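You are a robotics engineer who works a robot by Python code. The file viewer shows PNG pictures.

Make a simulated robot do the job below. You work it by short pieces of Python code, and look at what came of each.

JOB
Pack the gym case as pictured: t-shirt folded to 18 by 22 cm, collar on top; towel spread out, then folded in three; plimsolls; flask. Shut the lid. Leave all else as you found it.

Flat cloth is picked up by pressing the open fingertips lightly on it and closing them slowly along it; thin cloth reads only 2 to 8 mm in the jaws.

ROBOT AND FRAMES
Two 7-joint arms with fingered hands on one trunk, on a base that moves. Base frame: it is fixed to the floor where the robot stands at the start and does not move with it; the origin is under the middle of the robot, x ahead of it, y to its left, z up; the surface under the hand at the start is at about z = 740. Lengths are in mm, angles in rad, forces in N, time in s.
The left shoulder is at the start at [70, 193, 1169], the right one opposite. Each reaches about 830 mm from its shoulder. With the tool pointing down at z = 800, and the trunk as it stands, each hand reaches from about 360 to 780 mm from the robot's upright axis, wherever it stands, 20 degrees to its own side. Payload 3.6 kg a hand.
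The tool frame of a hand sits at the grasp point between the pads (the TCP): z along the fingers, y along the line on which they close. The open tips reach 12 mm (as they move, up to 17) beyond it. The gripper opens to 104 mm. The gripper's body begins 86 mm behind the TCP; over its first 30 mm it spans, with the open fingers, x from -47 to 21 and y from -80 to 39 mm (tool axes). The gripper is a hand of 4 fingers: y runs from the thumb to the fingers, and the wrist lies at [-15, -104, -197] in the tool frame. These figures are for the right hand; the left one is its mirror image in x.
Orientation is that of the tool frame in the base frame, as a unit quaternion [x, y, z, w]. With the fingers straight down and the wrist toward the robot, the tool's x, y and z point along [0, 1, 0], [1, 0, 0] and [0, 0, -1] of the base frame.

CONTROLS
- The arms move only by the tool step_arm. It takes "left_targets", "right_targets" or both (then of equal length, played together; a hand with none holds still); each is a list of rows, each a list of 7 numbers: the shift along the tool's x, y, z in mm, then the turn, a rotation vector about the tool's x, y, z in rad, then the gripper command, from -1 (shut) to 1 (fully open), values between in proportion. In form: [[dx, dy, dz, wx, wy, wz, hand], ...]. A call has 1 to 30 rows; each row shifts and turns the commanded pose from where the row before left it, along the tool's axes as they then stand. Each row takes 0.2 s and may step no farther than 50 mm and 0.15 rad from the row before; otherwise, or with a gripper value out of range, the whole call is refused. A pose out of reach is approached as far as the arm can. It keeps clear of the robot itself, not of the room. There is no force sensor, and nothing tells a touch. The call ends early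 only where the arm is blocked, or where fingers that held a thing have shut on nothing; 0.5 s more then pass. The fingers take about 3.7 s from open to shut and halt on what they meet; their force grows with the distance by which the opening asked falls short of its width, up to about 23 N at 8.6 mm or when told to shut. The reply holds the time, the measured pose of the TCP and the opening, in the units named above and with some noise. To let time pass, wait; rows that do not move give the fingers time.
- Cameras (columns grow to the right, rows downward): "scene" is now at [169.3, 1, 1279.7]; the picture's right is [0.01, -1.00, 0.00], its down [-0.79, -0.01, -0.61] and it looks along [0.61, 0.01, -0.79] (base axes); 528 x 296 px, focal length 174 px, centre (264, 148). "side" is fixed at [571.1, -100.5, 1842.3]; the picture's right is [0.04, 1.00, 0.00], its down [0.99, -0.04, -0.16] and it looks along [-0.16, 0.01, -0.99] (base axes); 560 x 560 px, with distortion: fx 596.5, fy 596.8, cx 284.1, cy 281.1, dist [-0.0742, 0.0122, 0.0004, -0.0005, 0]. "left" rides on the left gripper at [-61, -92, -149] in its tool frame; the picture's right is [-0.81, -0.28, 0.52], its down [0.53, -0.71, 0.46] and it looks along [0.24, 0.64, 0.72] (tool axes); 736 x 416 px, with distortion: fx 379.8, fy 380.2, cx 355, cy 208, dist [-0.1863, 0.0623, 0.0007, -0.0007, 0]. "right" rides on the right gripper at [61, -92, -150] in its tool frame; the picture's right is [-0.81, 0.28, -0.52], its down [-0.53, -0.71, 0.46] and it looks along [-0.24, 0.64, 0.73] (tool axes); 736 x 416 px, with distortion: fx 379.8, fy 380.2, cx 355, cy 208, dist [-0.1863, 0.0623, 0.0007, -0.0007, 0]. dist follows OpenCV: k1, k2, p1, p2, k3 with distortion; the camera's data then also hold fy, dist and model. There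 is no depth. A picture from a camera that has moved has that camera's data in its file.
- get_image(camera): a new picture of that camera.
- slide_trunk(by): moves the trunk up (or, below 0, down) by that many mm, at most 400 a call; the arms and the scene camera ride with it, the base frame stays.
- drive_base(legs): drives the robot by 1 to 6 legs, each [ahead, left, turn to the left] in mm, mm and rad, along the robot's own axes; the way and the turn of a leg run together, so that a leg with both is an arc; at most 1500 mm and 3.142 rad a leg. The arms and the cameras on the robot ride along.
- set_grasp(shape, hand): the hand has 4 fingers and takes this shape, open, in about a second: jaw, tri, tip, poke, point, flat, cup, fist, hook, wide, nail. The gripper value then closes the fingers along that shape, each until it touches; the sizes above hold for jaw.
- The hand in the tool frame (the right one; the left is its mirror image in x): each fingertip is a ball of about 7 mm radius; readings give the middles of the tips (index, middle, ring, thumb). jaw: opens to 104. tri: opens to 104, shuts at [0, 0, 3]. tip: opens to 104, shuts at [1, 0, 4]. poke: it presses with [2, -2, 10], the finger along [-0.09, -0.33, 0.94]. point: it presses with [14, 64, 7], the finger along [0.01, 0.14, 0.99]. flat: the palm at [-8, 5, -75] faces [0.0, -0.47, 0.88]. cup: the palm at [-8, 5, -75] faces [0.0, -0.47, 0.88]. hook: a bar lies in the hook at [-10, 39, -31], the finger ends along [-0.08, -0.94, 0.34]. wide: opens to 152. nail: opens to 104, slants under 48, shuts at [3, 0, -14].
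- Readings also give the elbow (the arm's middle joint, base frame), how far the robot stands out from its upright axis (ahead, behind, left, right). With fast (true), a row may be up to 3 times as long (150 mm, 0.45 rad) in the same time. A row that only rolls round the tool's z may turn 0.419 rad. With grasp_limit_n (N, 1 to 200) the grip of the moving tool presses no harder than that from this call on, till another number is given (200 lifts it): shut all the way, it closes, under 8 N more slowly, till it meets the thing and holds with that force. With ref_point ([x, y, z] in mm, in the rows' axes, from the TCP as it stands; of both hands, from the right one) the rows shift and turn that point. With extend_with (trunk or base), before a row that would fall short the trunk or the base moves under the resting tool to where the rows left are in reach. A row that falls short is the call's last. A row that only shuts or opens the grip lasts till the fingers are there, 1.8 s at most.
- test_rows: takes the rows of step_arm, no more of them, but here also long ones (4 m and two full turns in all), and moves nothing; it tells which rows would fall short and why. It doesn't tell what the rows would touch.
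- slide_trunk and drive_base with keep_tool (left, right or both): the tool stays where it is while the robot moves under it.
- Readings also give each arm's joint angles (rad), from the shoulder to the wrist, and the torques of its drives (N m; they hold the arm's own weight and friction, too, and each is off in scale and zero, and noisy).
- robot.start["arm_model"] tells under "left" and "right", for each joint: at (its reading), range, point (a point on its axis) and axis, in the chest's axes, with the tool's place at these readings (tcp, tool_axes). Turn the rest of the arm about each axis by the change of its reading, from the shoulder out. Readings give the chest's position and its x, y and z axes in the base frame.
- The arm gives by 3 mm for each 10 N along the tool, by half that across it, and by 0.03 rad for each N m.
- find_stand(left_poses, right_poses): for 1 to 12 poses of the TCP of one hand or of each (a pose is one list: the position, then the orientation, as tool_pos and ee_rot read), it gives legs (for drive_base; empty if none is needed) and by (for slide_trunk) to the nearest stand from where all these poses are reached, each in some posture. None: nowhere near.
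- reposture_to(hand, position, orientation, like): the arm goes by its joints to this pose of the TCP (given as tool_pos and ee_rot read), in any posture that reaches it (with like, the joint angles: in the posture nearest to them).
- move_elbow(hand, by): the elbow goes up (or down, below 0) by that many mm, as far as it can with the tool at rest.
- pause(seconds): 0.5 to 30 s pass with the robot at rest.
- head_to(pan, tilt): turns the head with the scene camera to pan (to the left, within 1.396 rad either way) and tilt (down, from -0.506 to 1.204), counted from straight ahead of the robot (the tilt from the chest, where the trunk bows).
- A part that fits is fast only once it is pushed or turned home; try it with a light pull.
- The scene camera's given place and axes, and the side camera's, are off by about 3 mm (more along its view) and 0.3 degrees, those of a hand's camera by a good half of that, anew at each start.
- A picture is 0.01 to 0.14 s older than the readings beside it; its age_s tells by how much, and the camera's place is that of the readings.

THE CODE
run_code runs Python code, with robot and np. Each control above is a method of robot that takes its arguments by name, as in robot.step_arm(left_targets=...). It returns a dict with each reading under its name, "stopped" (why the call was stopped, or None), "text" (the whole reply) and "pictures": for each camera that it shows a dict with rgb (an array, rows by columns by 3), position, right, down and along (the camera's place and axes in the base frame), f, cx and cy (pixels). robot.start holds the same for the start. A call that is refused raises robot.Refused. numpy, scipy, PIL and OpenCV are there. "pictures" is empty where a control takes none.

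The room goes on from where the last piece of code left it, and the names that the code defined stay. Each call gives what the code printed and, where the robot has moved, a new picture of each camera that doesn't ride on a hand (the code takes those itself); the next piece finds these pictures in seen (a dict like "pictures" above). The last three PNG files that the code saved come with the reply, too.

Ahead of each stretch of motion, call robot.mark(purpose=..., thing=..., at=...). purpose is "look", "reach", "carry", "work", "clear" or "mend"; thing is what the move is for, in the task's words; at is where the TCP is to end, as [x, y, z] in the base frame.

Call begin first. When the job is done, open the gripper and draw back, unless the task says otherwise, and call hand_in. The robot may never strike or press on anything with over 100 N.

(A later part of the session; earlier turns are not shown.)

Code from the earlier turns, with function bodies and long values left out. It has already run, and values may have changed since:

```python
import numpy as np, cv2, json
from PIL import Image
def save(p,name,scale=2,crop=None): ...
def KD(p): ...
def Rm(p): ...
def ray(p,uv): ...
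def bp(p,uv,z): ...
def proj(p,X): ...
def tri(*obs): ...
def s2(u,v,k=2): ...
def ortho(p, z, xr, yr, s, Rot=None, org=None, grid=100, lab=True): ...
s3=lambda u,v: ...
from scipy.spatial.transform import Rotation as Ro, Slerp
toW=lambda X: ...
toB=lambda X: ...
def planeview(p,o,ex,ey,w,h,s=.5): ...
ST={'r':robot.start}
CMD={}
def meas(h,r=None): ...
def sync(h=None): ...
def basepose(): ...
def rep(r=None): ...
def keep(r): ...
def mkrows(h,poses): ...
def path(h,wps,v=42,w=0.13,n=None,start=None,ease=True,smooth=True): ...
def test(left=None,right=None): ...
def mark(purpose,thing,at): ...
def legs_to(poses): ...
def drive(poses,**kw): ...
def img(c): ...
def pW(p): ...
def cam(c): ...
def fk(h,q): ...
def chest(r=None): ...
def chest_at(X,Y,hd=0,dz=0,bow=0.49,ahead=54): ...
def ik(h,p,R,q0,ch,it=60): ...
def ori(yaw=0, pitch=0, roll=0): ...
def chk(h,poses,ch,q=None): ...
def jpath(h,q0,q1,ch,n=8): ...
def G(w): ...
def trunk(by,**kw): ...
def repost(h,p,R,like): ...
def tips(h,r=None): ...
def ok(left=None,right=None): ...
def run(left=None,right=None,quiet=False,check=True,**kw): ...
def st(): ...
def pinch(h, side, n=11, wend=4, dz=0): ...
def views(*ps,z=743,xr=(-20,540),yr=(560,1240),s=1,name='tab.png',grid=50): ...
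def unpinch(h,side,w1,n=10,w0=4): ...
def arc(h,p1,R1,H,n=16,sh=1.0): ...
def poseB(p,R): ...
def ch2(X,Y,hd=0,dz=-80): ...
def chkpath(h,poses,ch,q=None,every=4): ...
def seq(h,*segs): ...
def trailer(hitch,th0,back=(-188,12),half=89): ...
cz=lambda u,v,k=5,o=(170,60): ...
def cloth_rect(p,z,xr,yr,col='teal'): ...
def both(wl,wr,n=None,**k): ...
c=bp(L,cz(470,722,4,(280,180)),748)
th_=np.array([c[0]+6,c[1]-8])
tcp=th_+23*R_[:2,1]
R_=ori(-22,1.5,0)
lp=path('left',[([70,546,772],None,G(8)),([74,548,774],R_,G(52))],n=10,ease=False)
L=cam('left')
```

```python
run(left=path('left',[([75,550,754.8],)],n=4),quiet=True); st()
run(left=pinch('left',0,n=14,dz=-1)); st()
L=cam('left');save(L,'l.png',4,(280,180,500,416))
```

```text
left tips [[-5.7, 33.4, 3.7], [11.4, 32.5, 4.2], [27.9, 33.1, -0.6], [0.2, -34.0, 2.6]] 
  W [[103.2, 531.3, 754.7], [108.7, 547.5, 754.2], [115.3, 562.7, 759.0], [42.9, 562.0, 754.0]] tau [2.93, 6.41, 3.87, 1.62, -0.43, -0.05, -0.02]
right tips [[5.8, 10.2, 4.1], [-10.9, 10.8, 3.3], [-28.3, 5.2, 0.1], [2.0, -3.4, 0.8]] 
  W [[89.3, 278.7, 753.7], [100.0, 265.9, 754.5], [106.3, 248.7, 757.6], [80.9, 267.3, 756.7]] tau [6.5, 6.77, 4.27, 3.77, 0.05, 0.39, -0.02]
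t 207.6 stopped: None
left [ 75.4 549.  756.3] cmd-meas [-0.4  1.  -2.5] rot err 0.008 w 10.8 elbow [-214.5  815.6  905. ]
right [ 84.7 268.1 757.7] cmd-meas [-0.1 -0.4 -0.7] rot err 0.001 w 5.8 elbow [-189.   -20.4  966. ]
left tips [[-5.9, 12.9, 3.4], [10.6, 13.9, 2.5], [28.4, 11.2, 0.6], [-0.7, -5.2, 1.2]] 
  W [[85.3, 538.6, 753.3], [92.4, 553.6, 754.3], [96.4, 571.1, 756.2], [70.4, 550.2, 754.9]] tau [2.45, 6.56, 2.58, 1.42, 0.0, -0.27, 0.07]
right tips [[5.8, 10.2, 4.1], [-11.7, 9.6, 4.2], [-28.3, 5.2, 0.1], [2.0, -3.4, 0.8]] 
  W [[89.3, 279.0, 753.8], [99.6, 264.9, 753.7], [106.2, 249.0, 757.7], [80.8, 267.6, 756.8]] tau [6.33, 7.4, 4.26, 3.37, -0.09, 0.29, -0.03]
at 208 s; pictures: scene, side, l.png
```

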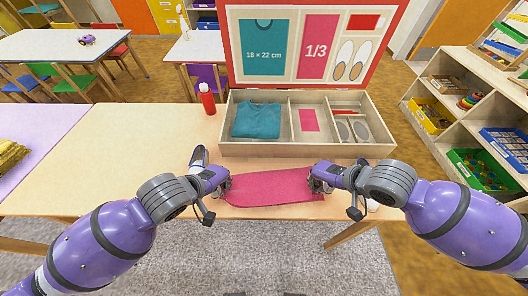

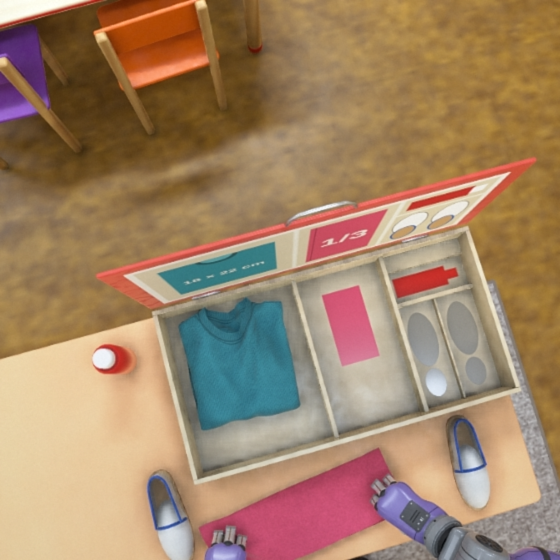

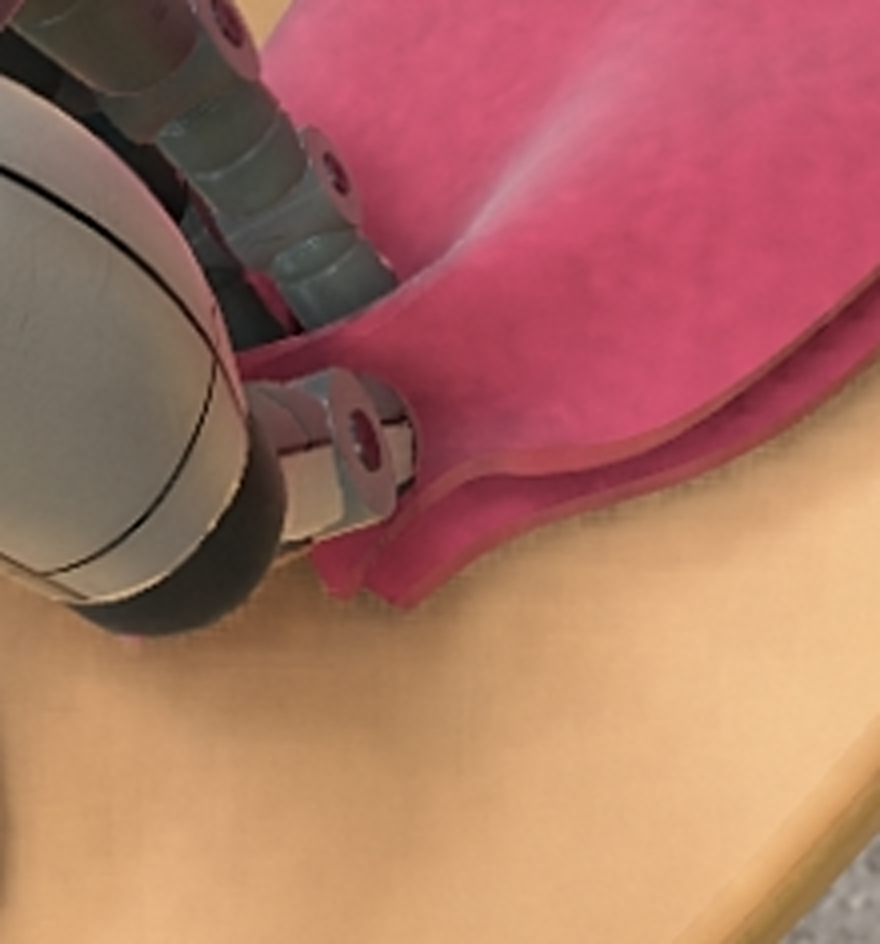

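```python
p,R_,g=CMD['left']
lp=path('left',[([75,550,757],None,G(22)),([75,550,758.5],None,G(48)),([72,551,768],None,G(44))],n=12,ease=False,smooth=False)
run(left=lp); st()
L=cam('left');save(L,'l.png',2)
Image.fromarray(ortho(L,748,(-10,190),(440,640),.25,grid=20)).save('z.png')
```

```text
t 210.4 stopped: None
left [ 70.9 551.4 767.1] cmd-meas [ 1.1 -0.4  0.9] rot err 0.004 w 44.3 elbow [-213.6  819.5  908. ]
right [ 84.8 268.1 757.7] cmd-meas [-0.2 -0.3 -0.7] rot err 0.003 w 5.8 elbow [-189.   -20.4  966. ]
left tips [[-5.8, 28.6, 3.6], [10.7, 29.3, 4.7], [27.8, 30.4, -0.1], [0.3, -30.1, 2.8]] 
  W [[95.4, 535.4, 764.2], [102.2, 550.4, 763.2], [109.4, 565.9, 768.0], [43.1, 562.8, 763.5]] tau [5.41, 6.18, 4.79, 3.37, -0.49, 0.37, -0.01]
right tips [[5.8, 10.2, 4.1], [-11.7, 9.6, 4.2], [-28.3, 5.2, 0.1], [2.0, -3.4, 0.8]] 
  W [[89.4, 279.0, 753.7], [99.6, 264.8, 753.7], [106.3, 249.0, 757.7], [80.9, 267.6, 756.8]] tau [6.59, 7.26, 3.93, 3.5, -0.13, 0.36, 0.0]
at 210 s; pictures: scene, side, l.png, z.png
```

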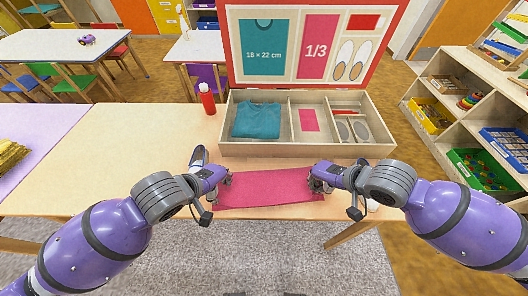

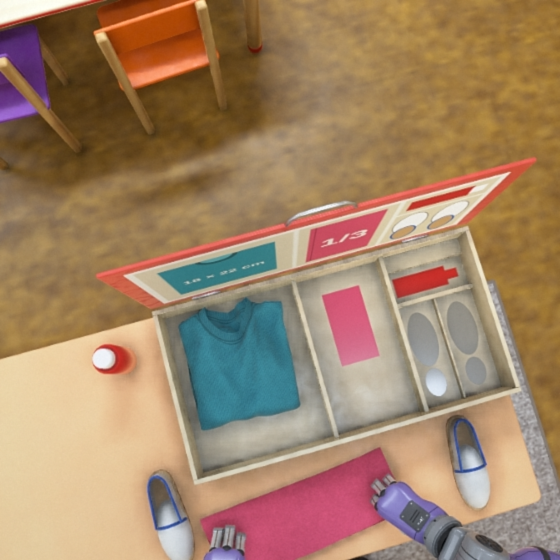

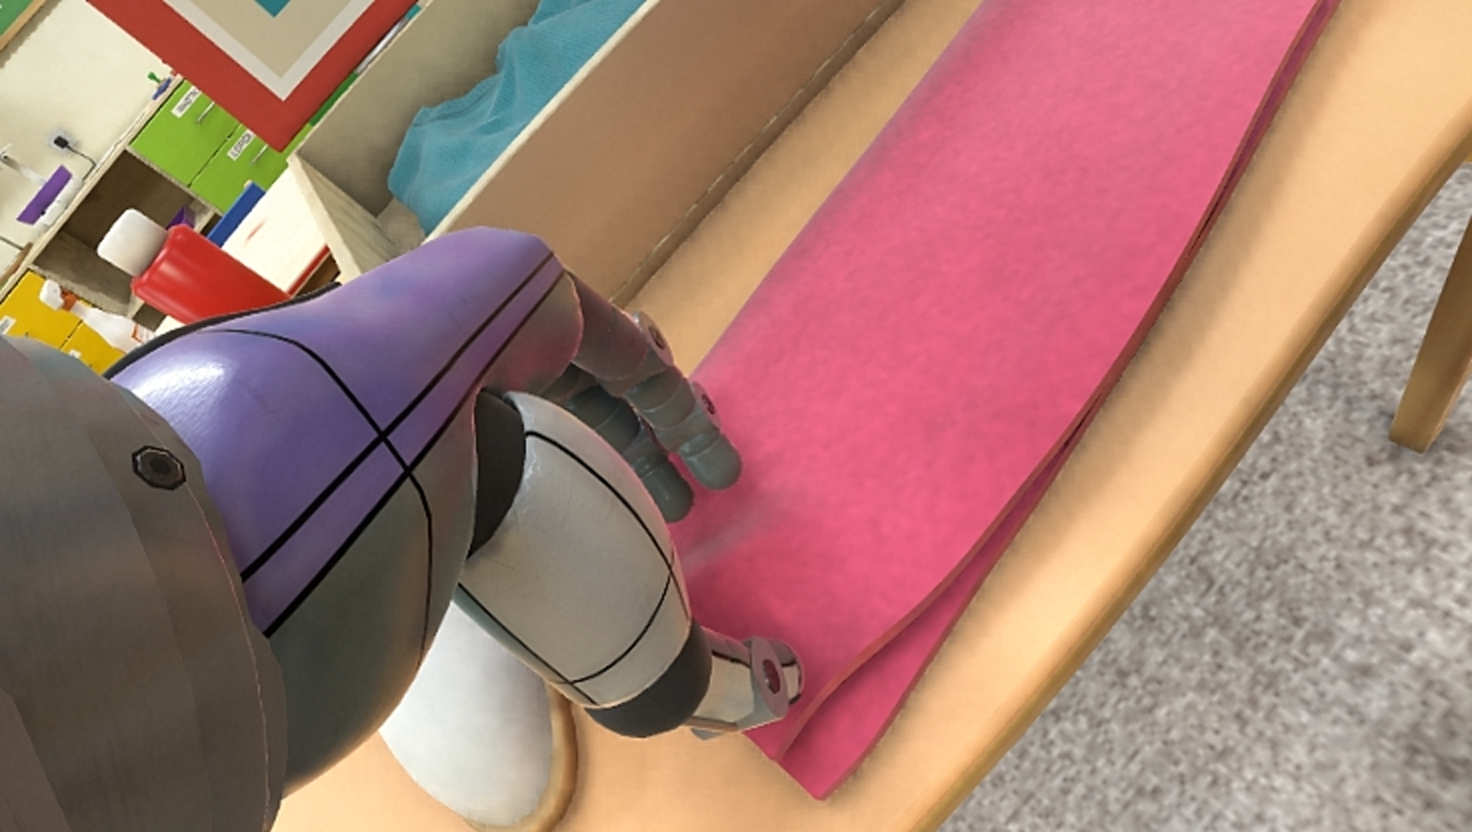

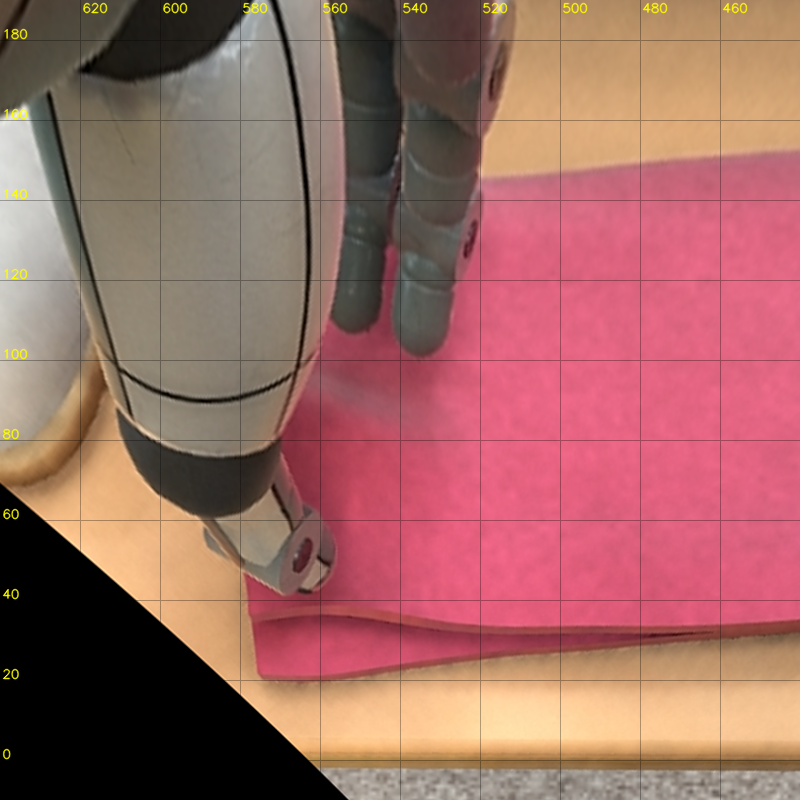

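```python
R_=ori(-22,0.3,0); yd=R_[:,1]*[1,1,0]
run(left=path('left',[([73,552,756.3],R_,G(44))],n=3),quiet=True); st()
P0=CMD['left'][0].copy()
def stage(w,z,n): return path('left',[(P0*[1,1,0]+yd*(44-max(w,8))/2+[0,0,z],R_,G(w))],n=n,ease=False)
run(left=stage(26,756.3,6),quiet=True); st()
L=cam('left');save(L,'l.png',4,(280,180,500,416))
```

```text
left tips [[-5.8, 28.6, 3.6], [10.7, 29.3, 4.7], [27.8, 30.4, -0.1], [0.3, -30.1, 2.8]] 
  W [[96.6, 535.4, 754.2], [103.5, 550.5, 753.2], [110.8, 565.9, 758.0], [44.5, 563.0, 754.6]] tau [4.67, 5.64, 4.05, 1.89, -0.43, 0.06, -0.01]
right tips [[5.8, 10.2, 4.1], [-11.7, 9.6, 4.2], [-28.3, 5.2, 0.1], [2.0, -3.4, 0.8]] 
  W [[89.2, 278.9, 753.8], [99.5, 264.8, 753.7], [106.2, 248.9, 757.7], [80.8, 267.5, 756.8]] tau [6.43, 6.86, 3.74, 3.29, -0.1, 0.29, 0.0]
left tips [[-5.4, 18.1, 2.5], [10.5, 19.5, 3.4], [27.6, 20.0, 0.2], [0.6, -18.9, 1.6]] 
  W [[95.0, 536.8, 754.8], [102.2, 551.1, 754.0], [109.0, 566.8, 757.3], [62.9, 556.1, 755.4]] tau [4.23, 6.03, 3.45, 2.31, -0.34, 0.02, -0.07]
right tips [[5.8, 10.2, 4.1], [-12.3, 10.1, 3.9], [-28.3, 5.2, 0.1], [2.0, -3.4, 0.8]] 
  W [[89.2, 278.9, 753.8], [100.3, 264.6, 754.0], [106.2, 248.9, 757.7], [80.8, 267.5, 756.8]] tau [6.06, 7.15, 3.87, 3.61, -0.06, 0.34, -0.05]
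at 213 s; pictures: scene, side, l.png
```

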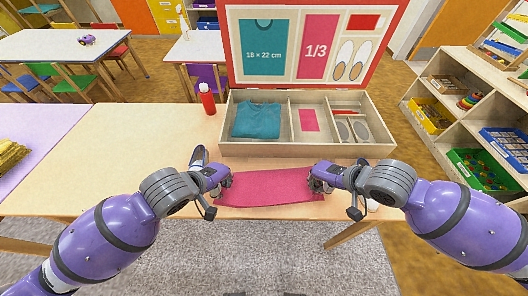

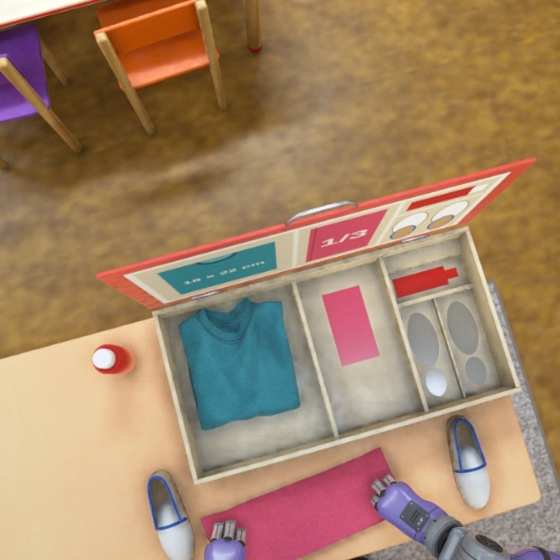

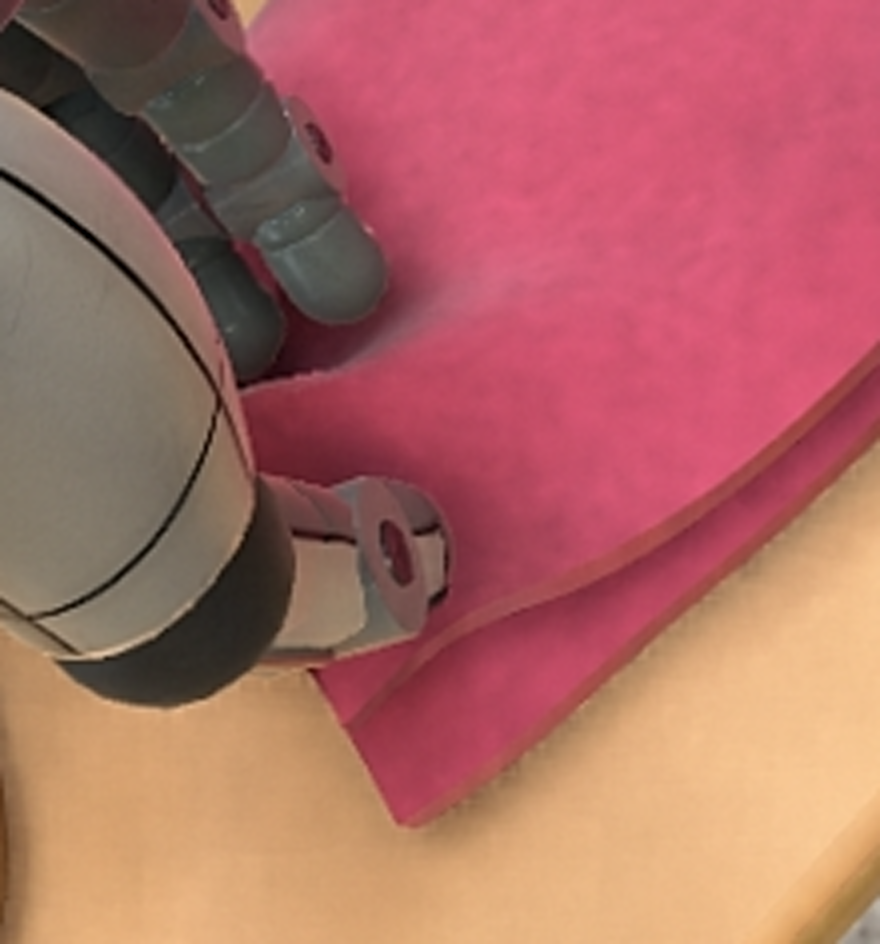

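```python
print('top',bp(L,cz(345,724,4,(280,180)),748),'lower',bp(L,cz(405,826,4,(280,180)),745))
```

```text
top [ 54.9 573.8 748. ] lower [ 42.2 576.9 745. ]
at 213 s; pictures: none, as the robot has not moved
```

```python
p,R_,g=CMD['left']
run(left=path('left',[(p+[0,0,6],)],n=4)+[(p+[0,0,6],R_,g)]*2,quiet=True); st()
L=cam('left');save(L,'l.png',4,(280,180,500,416))
Image.fromarray(ortho(L,746,(-10,190),(440,640),.25,grid=20)).save('z.png')
```

```text
left tips [[-5.7, 20.0, 4.8], [10.8, 20.3, 4.4], [27.6, 20.0, 0.2], [0.0, -22.3, 2.9]] 
  W [[96.4, 535.8, 756.8], [102.9, 551.0, 757.3], [108.8, 566.7, 761.6], [59.3, 556.9, 758.4]] tau [5.46, 5.6, 5.17, 3.08, -0.52, 0.49, 0.09]
right tips [[5.8, 10.2, 4.1], [-12.3, 10.1, 3.9], [-28.3, 5.2, 0.1], [2.0, -3.4, 0.8]] 
  W [[89.4, 279.0, 753.7], [100.4, 264.7, 754.0], [106.3, 249.0, 757.7], [80.9, 267.6, 756.8]] tau [6.46, 7.17, 4.2, 3.15, -0.14, 0.36, 0.0]
at 215 s; pictures: scene, side, l.png, z.png
```

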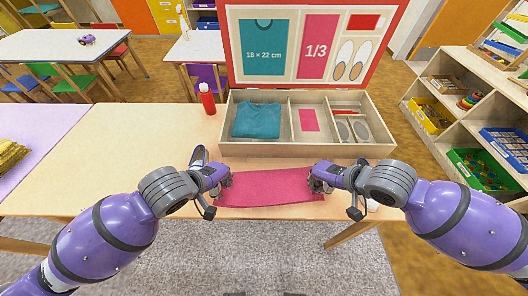

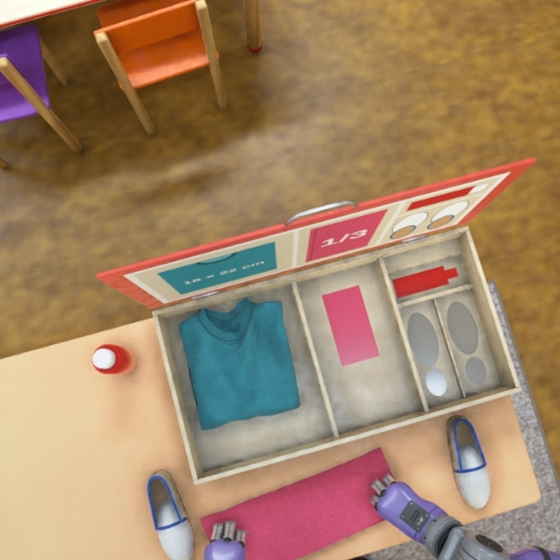

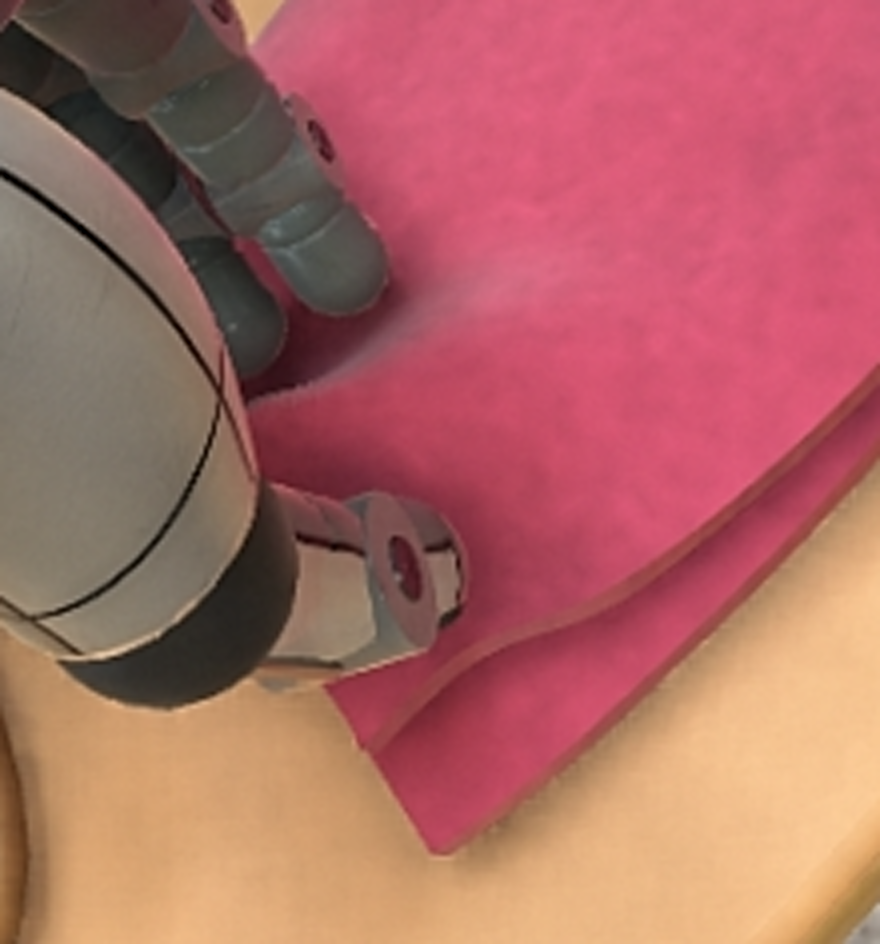

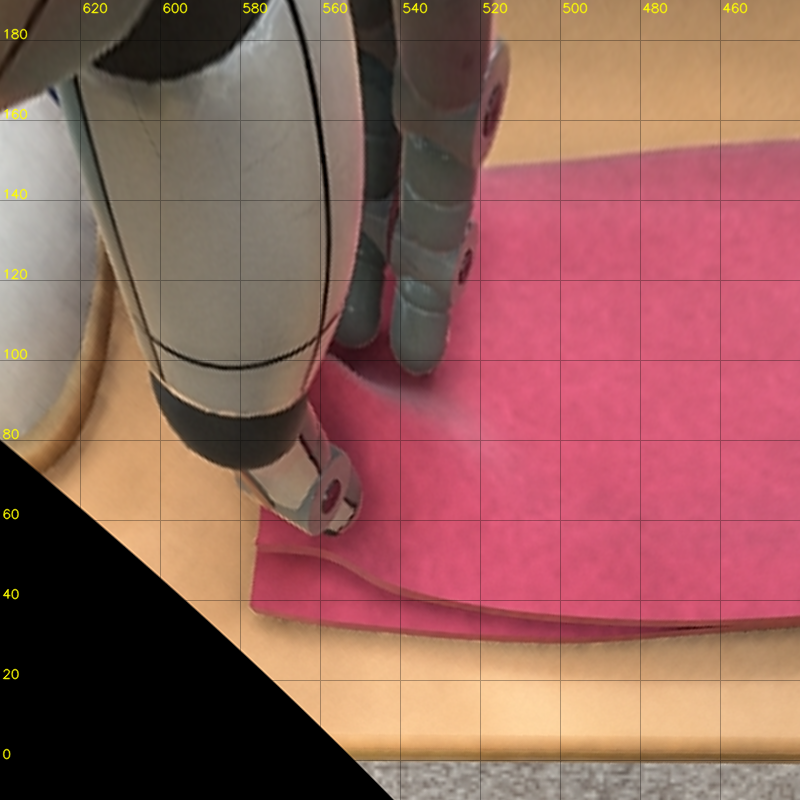

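```python
run(left=path('left',[([80,549,766.5],)],n=2),quiet=True)
run(left=pinch('left',0,n=7),quiet=True); st(); print(ST['r']['left_grip_width'])
L=cam('left');save(L,'l.png',4,(280,180,500,416))
Image.fromarray(ortho(L,746,(-10,190),(440,640),.25,grid=20)).save('z.png')
```

```text
left tips [[-6.9, 4.1, 3.6], [11.2, 4.7, 4.7], [26.9, -0.4, 1.8], [1.6, 1.3, 1.1]] 
  W [[80.0, 540.7, 761.6], [87.3, 557.2, 760.6], [88.4, 573.7, 763.5], [80.5, 549.6, 764.1]] tau [6.13, 5.55, 4.67, 3.8, -0.56, 0.47, 0.09]
right tips [[5.8, 10.2, 4.1], [-12.3, 10.1, 3.9], [-28.3, 5.2, 0.1], [2.0, -3.4, 0.8]] 
  W [[89.4, 279.0, 753.7], [100.4, 264.7, 754.0], [106.3, 249.0, 757.7], [80.9, 267.6, 756.8]] tau [6.46, 7.14, 4.13, 3.53, -0.09, 0.24, 0.02]
0.0
at 218 s; pictures: scene, side, l.png, z.png
```

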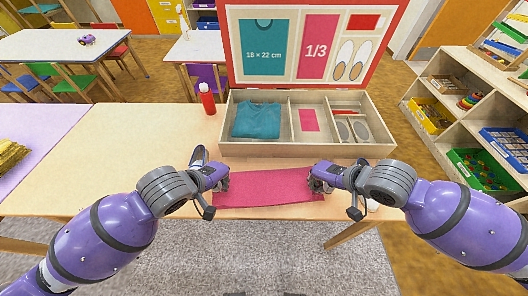

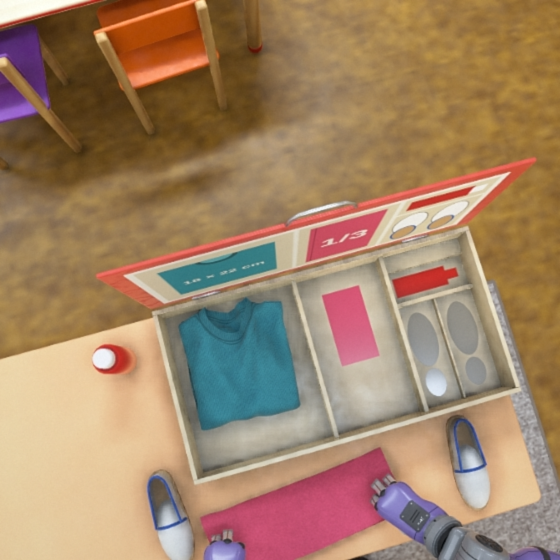

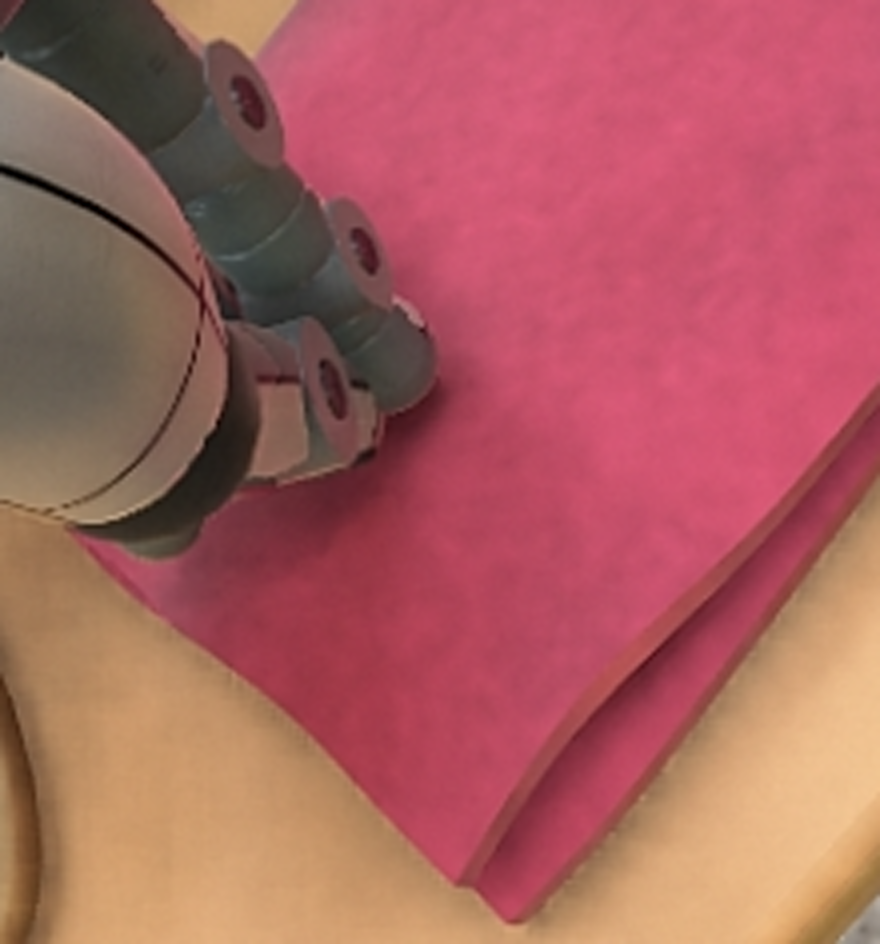

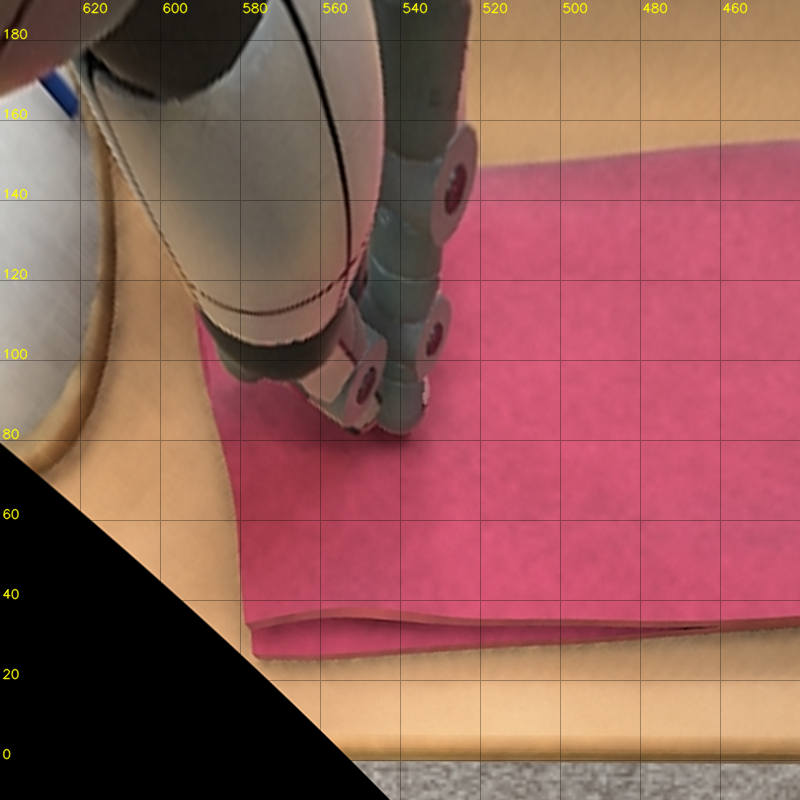

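```python
mark('work','towel: peel the top layer back, take the lower corner',[62,273,756])
rp=seq('right',([([92,266,785],ori(40,0,0)),([140,260,835],ori(46,-4,0)),([200,256,856],ori(52,-8,0))],dict(n=11)))
lp=seq('left',([([80,545,795],None,G(14)),([75,450,835],ori(-60,0,0),G(34)),([62,330,815],ori(-86,1,0),G(46)),([62,276,785],ori(-90,1,0))],dict(n=17)))
run(left=lp,right=rp); st()
C=cam('scene');L=cam('left');S=cam('side');R=cam('right');save(L,'l.png',1.5);save(R,'r.png',1.5)
Image.fromarray(ortho(L,744,(-10,190),(160,400),.25,grid=20)).save('z.png')
```

```text
t 222.6 stopped: None
left [ 61.5 275.5 784.2] cmd-meas [0.5 0.5 0.8] rot err 0.005 w 44.3 elbow [-41.6 636.3 904. ]
right [199.9 256.3 857. ] cmd-meas [ 0.1 -0.3 -1. ] rot err 0.004 w 5.8 elbow [-63.   24.4 993. ]
left tips [[-6.0, 29.7, 3.8], [11.4, 29.5, 4.4], [27.7, 30.1, -0.3], [1.2, -31.5, 3.4]] 
  W [[55.5, 245.7, 781.0], [72.9, 245.9, 780.3], [89.2, 245.3, 785.0], [62.7, 306.9, 780.2]] tau [11.08, -0.26, 5.16, 2.78, -0.16, 0.62, -0.03]
right tips [[5.8, 10.2, 4.1], [-12.3, 10.1, 3.9], [-28.3, 5.2, 0.1], [2.0, -3.4, 0.8]] 
  W [[201.2, 267.4, 851.5], [215.4, 256.2, 851.8], [225.3, 243.0, 856.3], [196.1, 254.8, 856.7]] tau [12.55, 4.86, 5.85, 2.6, 0.16, 0.62, -0.02]
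at 223 s; pictures: scene, side, l.png, r.png, z.png
```

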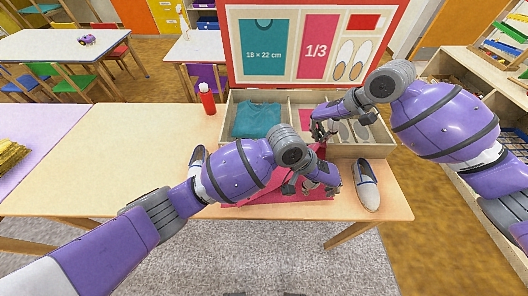

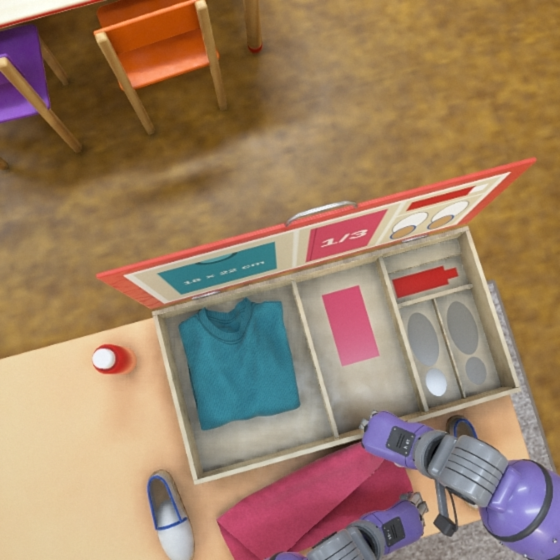

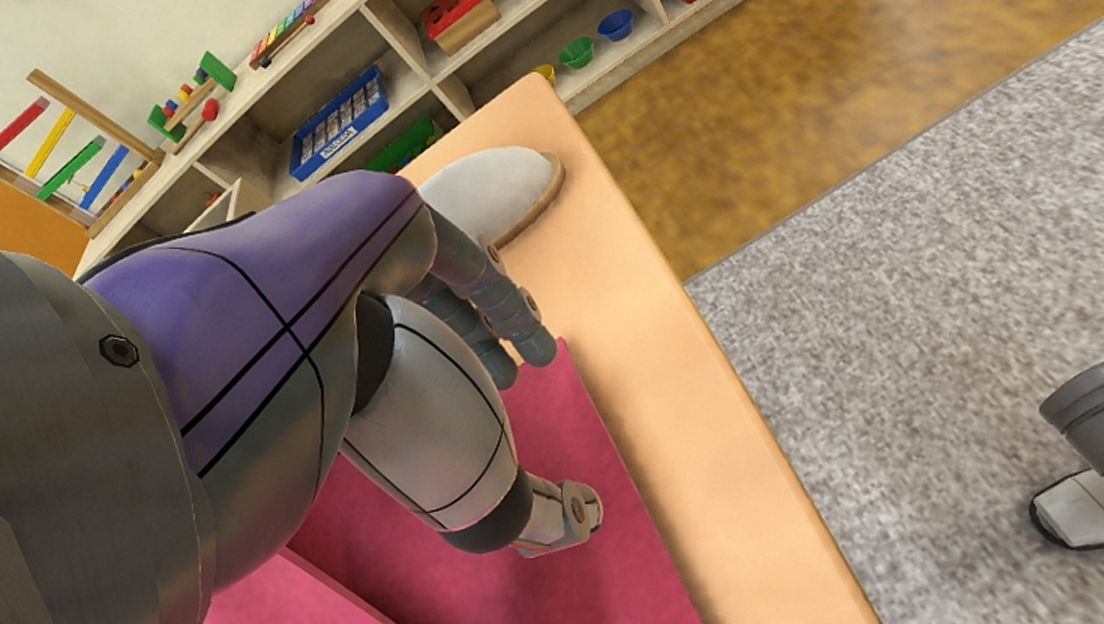

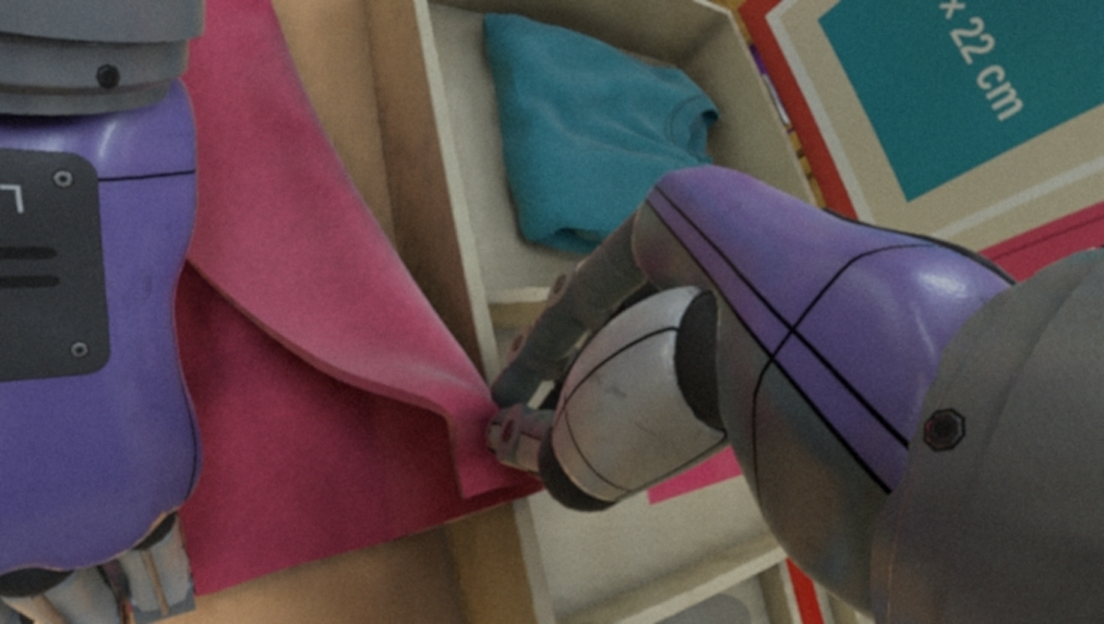

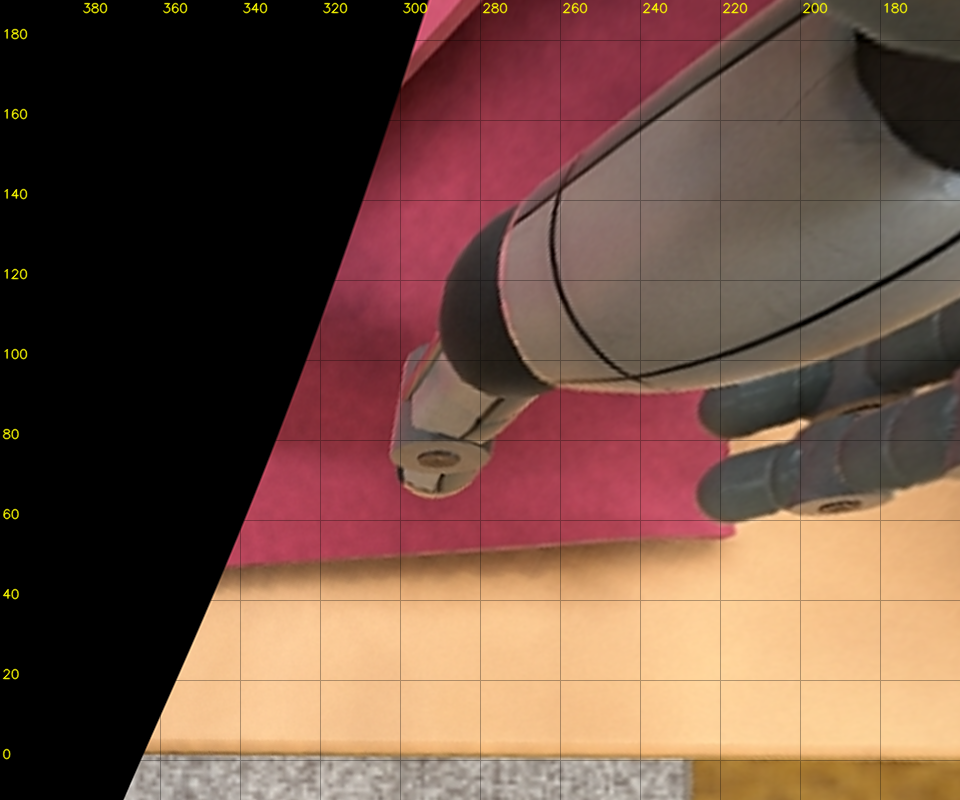

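```python
run(left=path('left',[([72,254,765],),([72,253,751.5],)],v=12),quiet=True); st()
run(left=pinch('left',0,n=12,dz=-1),quiet=True); st(); print(ST['r']['left_grip_width'])
L=cam('left');save(L,'l.png',4,(280,180,500,416))
```

```text
left tips [[-5.4, 28.6, 3.9], [11.4, 29.5, 4.4], [27.7, 30.1, -0.3], [1.5, -32.3, 3.1]] 
  W [[66.0, 223.4, 751.2], [82.8, 222.5, 750.7], [99.2, 222.0, 755.4], [72.9, 284.3, 750.8]] tau [8.97, 0.62, 3.06, 1.73, -0.37, 0.06, -0.02]
right tips [[5.8, 10.2, 4.1], [-12.3, 10.1, 3.9], [-28.3, 5.2, 0.1], [2.0, -3.4, 0.8]] 
  W [[200.8, 267.5, 851.6], [215.0, 256.3, 851.9], [225.0, 243.1, 856.4], [195.8, 254.9, 856.8]] tau [12.84, 4.4, 5.56, 2.75, 0.16, 0.55, 0.01]
left tips [[-7.0, 8.4, 2.8], [10.2, 11.0, 3.0], [28.1, 6.0, -0.1], [-2.9, -6.0, 1.1]] 
  W [[65.2, 243.1, 750.7], [82.4, 240.5, 750.6], [100.3, 245.6, 753.6], [69.3, 257.6, 752.0]] tau [8.78, 1.14, 2.84, 2.01, -0.07, -0.35, 0.03]
right tips [[5.8, 10.2, 4.1], [-12.3, 10.1, 3.9], [-28.3, 5.2, 0.1], [2.0, -3.4, 0.8]] 
  W [[201.0, 267.4, 851.5], [215.2, 256.3, 851.8], [225.2, 243.0, 856.3], [196.0, 254.9, 856.7]] tau [13.18, 4.6, 5.42, 2.95, 0.17, 0.55, 0.02]
7.2
at 229 s; pictures: scene, side, l.png
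```

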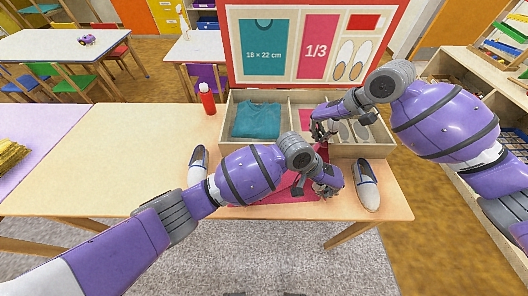

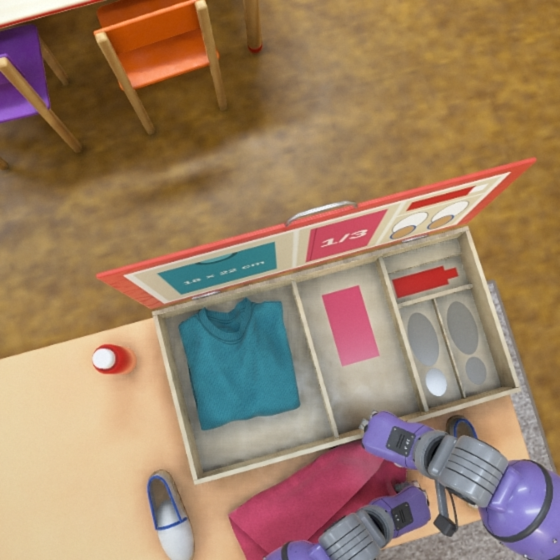

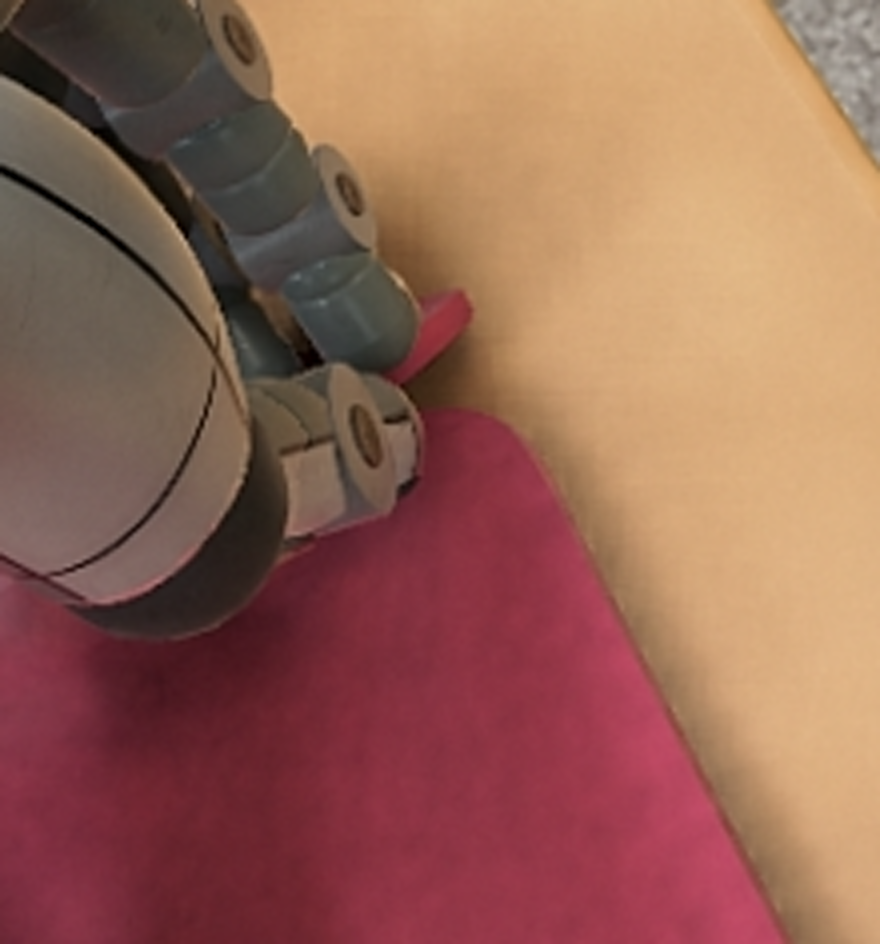

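```python
wl=[([68,262,800],ori(-90,0,0)),([48,310,930],ori(-88,5,0)),([42,380,1060],ori(-86,10,0)),([42,400,1165],ori(-86,15,0))]
wr=[([205,262,870],ori(52,-6,0)),([232,310,945],ori(52,0,0)),([240,380,1062],ori(52,8,0)),([240,400,1165],ori(52,12,0))]
def both_t(wl,wr,ns):
    # same timing for both hands: ns rows per segment
    from scipy.interpolate import PchipInterpolator
    out={}
    for h,w in (('left',wl),('right',wr)):
        cur=list(CMD[h]);K=[cur]
        for q in w:
            cur=[np.array(q[0],float),q[1] if len(q)>1 and q[1] is not None else cur[1],q[2] if len(q)>2 else cur[2]];K.append(cur)
        T=np.r_[0,np.cumsum(ns)]; f=PchipInterpolator(T,np.array([k[0] for k in K])); sl=Slerp(T,Ro.from_matrix([k[1] for k in K]))
        out[h]=[(f(t),sl(t).as_matrix(),float(np.interp(t,T,[k[2] for k in K]))) for t in range(1,T[-1]+1)]
    return out
mark('carry','towel: let it fall open and take it to the free table',[80,790,772])
D=both_t(wl,wr,[3,5,5,4]); run(**D)
for h in ('left','right'): print(ST['r'][h+'_joint angles'])
C=cam('scene');L=cam('left');S=cam('side');R=cam('right');save(L,'l.png',1.5);save(R,'r.png',1.5)
```

```text
time: 232.1
left_tool_pos: [867.7, -33.5, 1104.5]
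left_ee_rot: [-0.151, 0.983, 0.104, -0.016]
left_grip_width: 1.1
left_shape: jaw
left_fingertips: [[-7.6, 1.9, 2.8], [11.8, 6.7, 3.3], [28.3, 2.1, 0.9], [0.8, 2.3, -1.1]]
left_joint angles: [1.641, 0.319, -0.517, 2.197, 1.553, -1.688, 0.124]
left_joint torques: [13.09, 2.8, 5.26, -1.28, -0.2, 0.61, -0.02]
left_elbow: [940.0, -332.0, 1036.0]
right_tool_pos: [673.7, -80.3, 1106.0]
right_ee_rot: [0.974, -0.211, -0.018, 0.081]
right_grip_width: 0.0
right_shape: jaw
right_fingertips: [[6.7, 7.9, 5.2], [-11.1, 4.6, 3.0], [-28.4, 2.3, 0.2], [-0.6, 3.7, 0.3]]
right_joint angles: [1.801, 0.449, -0.663, 1.716, 1.248, -1.55, 0.094]
right_joint torques: [15.8, 1.38, 5.06, 2.09, 0.04, 0.79, 0.06]
right_elbow: [803.0, 240.0, 1084.0]
left joints allow a turn about the tool's z of: [3.142, -1.047]
right joints allow a turn about the tool's z of: [3.142, -1.571]
trunk travel left (down, up): [-378.0, 158.0]
robot x, y, heading: [1221.4, 17.0, -2.907]
stands out: [610.0, 260.0, 350.0, 390.0]
chest position: [1167.4, 5.7, 1154.6]
chest axes: [[-0.8441, -0.1985, -0.4981], [0.229, -0.9734, -0.0001], [-0.4848, -0.1141, 0.8671]]
head pan, tilt: [0.012, 0.913]
stopped in row 15 (right hand): the held thing left the tool; the commanded pose is now the measured one
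t 232.1 stopped: stopped in row 15 (right hand): the held thing left the tool; the commanded pose is now the measured one
left [  40.9  391.8 1104.5] cmd-meas [ 1.1  8.2 60.5] rot err 0.051 w 1.1 elbow [  40.3  698.9 1036. ]
right [ 240.5  392.  1106. ] cmd-meas [-0.5  8.  59. ] rot err 0.043 w 0.0 elbow [  40.   110.7 1084. ]
Traceback (most recent call last):
  File "code76", line 16, in <module>
    D=both_t(wl,wr,[3,5,5,4]); run(**D)
                               ~~~^^^^^
  File "code14", line 29, in run
    print(r['text']); rep(); sync(); raise RuntimeError('ended early')
                                     ^^^^^^^^^^^^^^^^^^^^^^^^^^^^^^^^^
RuntimeError: ended early
at 232 s; pictures: scene, side
```

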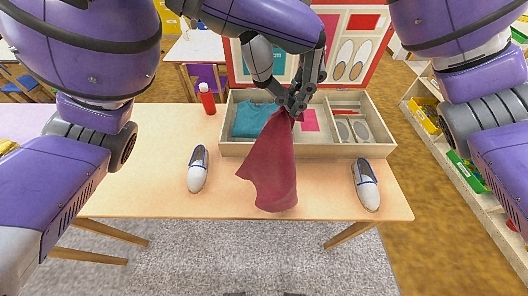

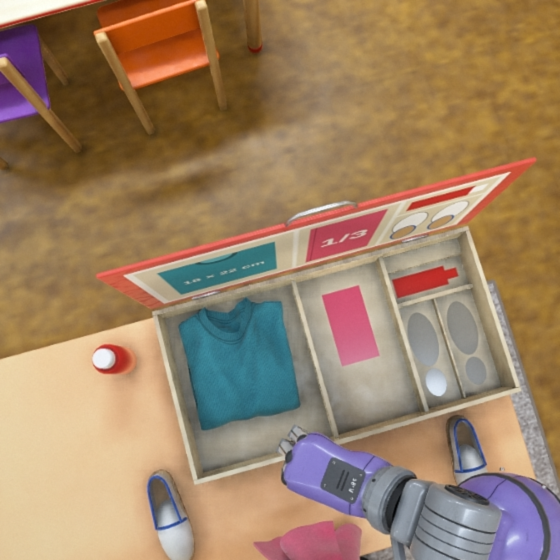

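```python
ps={n:cam(n) for n in ('scene','side','left','right')}
save(ps['scene'],'scene',2)
save(ps['side'],'side',2)
from PIL import Image
im=np.vstack([ps['left']['rgb'],ps['right']['rgb']])
Image.fromarray(im).resize((736*3//2,416*3)).save('wr.png')
st()
import inspect
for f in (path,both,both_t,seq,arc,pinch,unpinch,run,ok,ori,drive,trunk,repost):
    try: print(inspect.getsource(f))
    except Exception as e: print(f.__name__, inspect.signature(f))
```

```text
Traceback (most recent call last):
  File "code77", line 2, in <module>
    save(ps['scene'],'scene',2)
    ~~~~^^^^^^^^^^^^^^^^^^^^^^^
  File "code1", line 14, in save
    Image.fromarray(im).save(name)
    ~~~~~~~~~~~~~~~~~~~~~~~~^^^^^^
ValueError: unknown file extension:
at 236 s; pictures: none, as the robot has not moved
```

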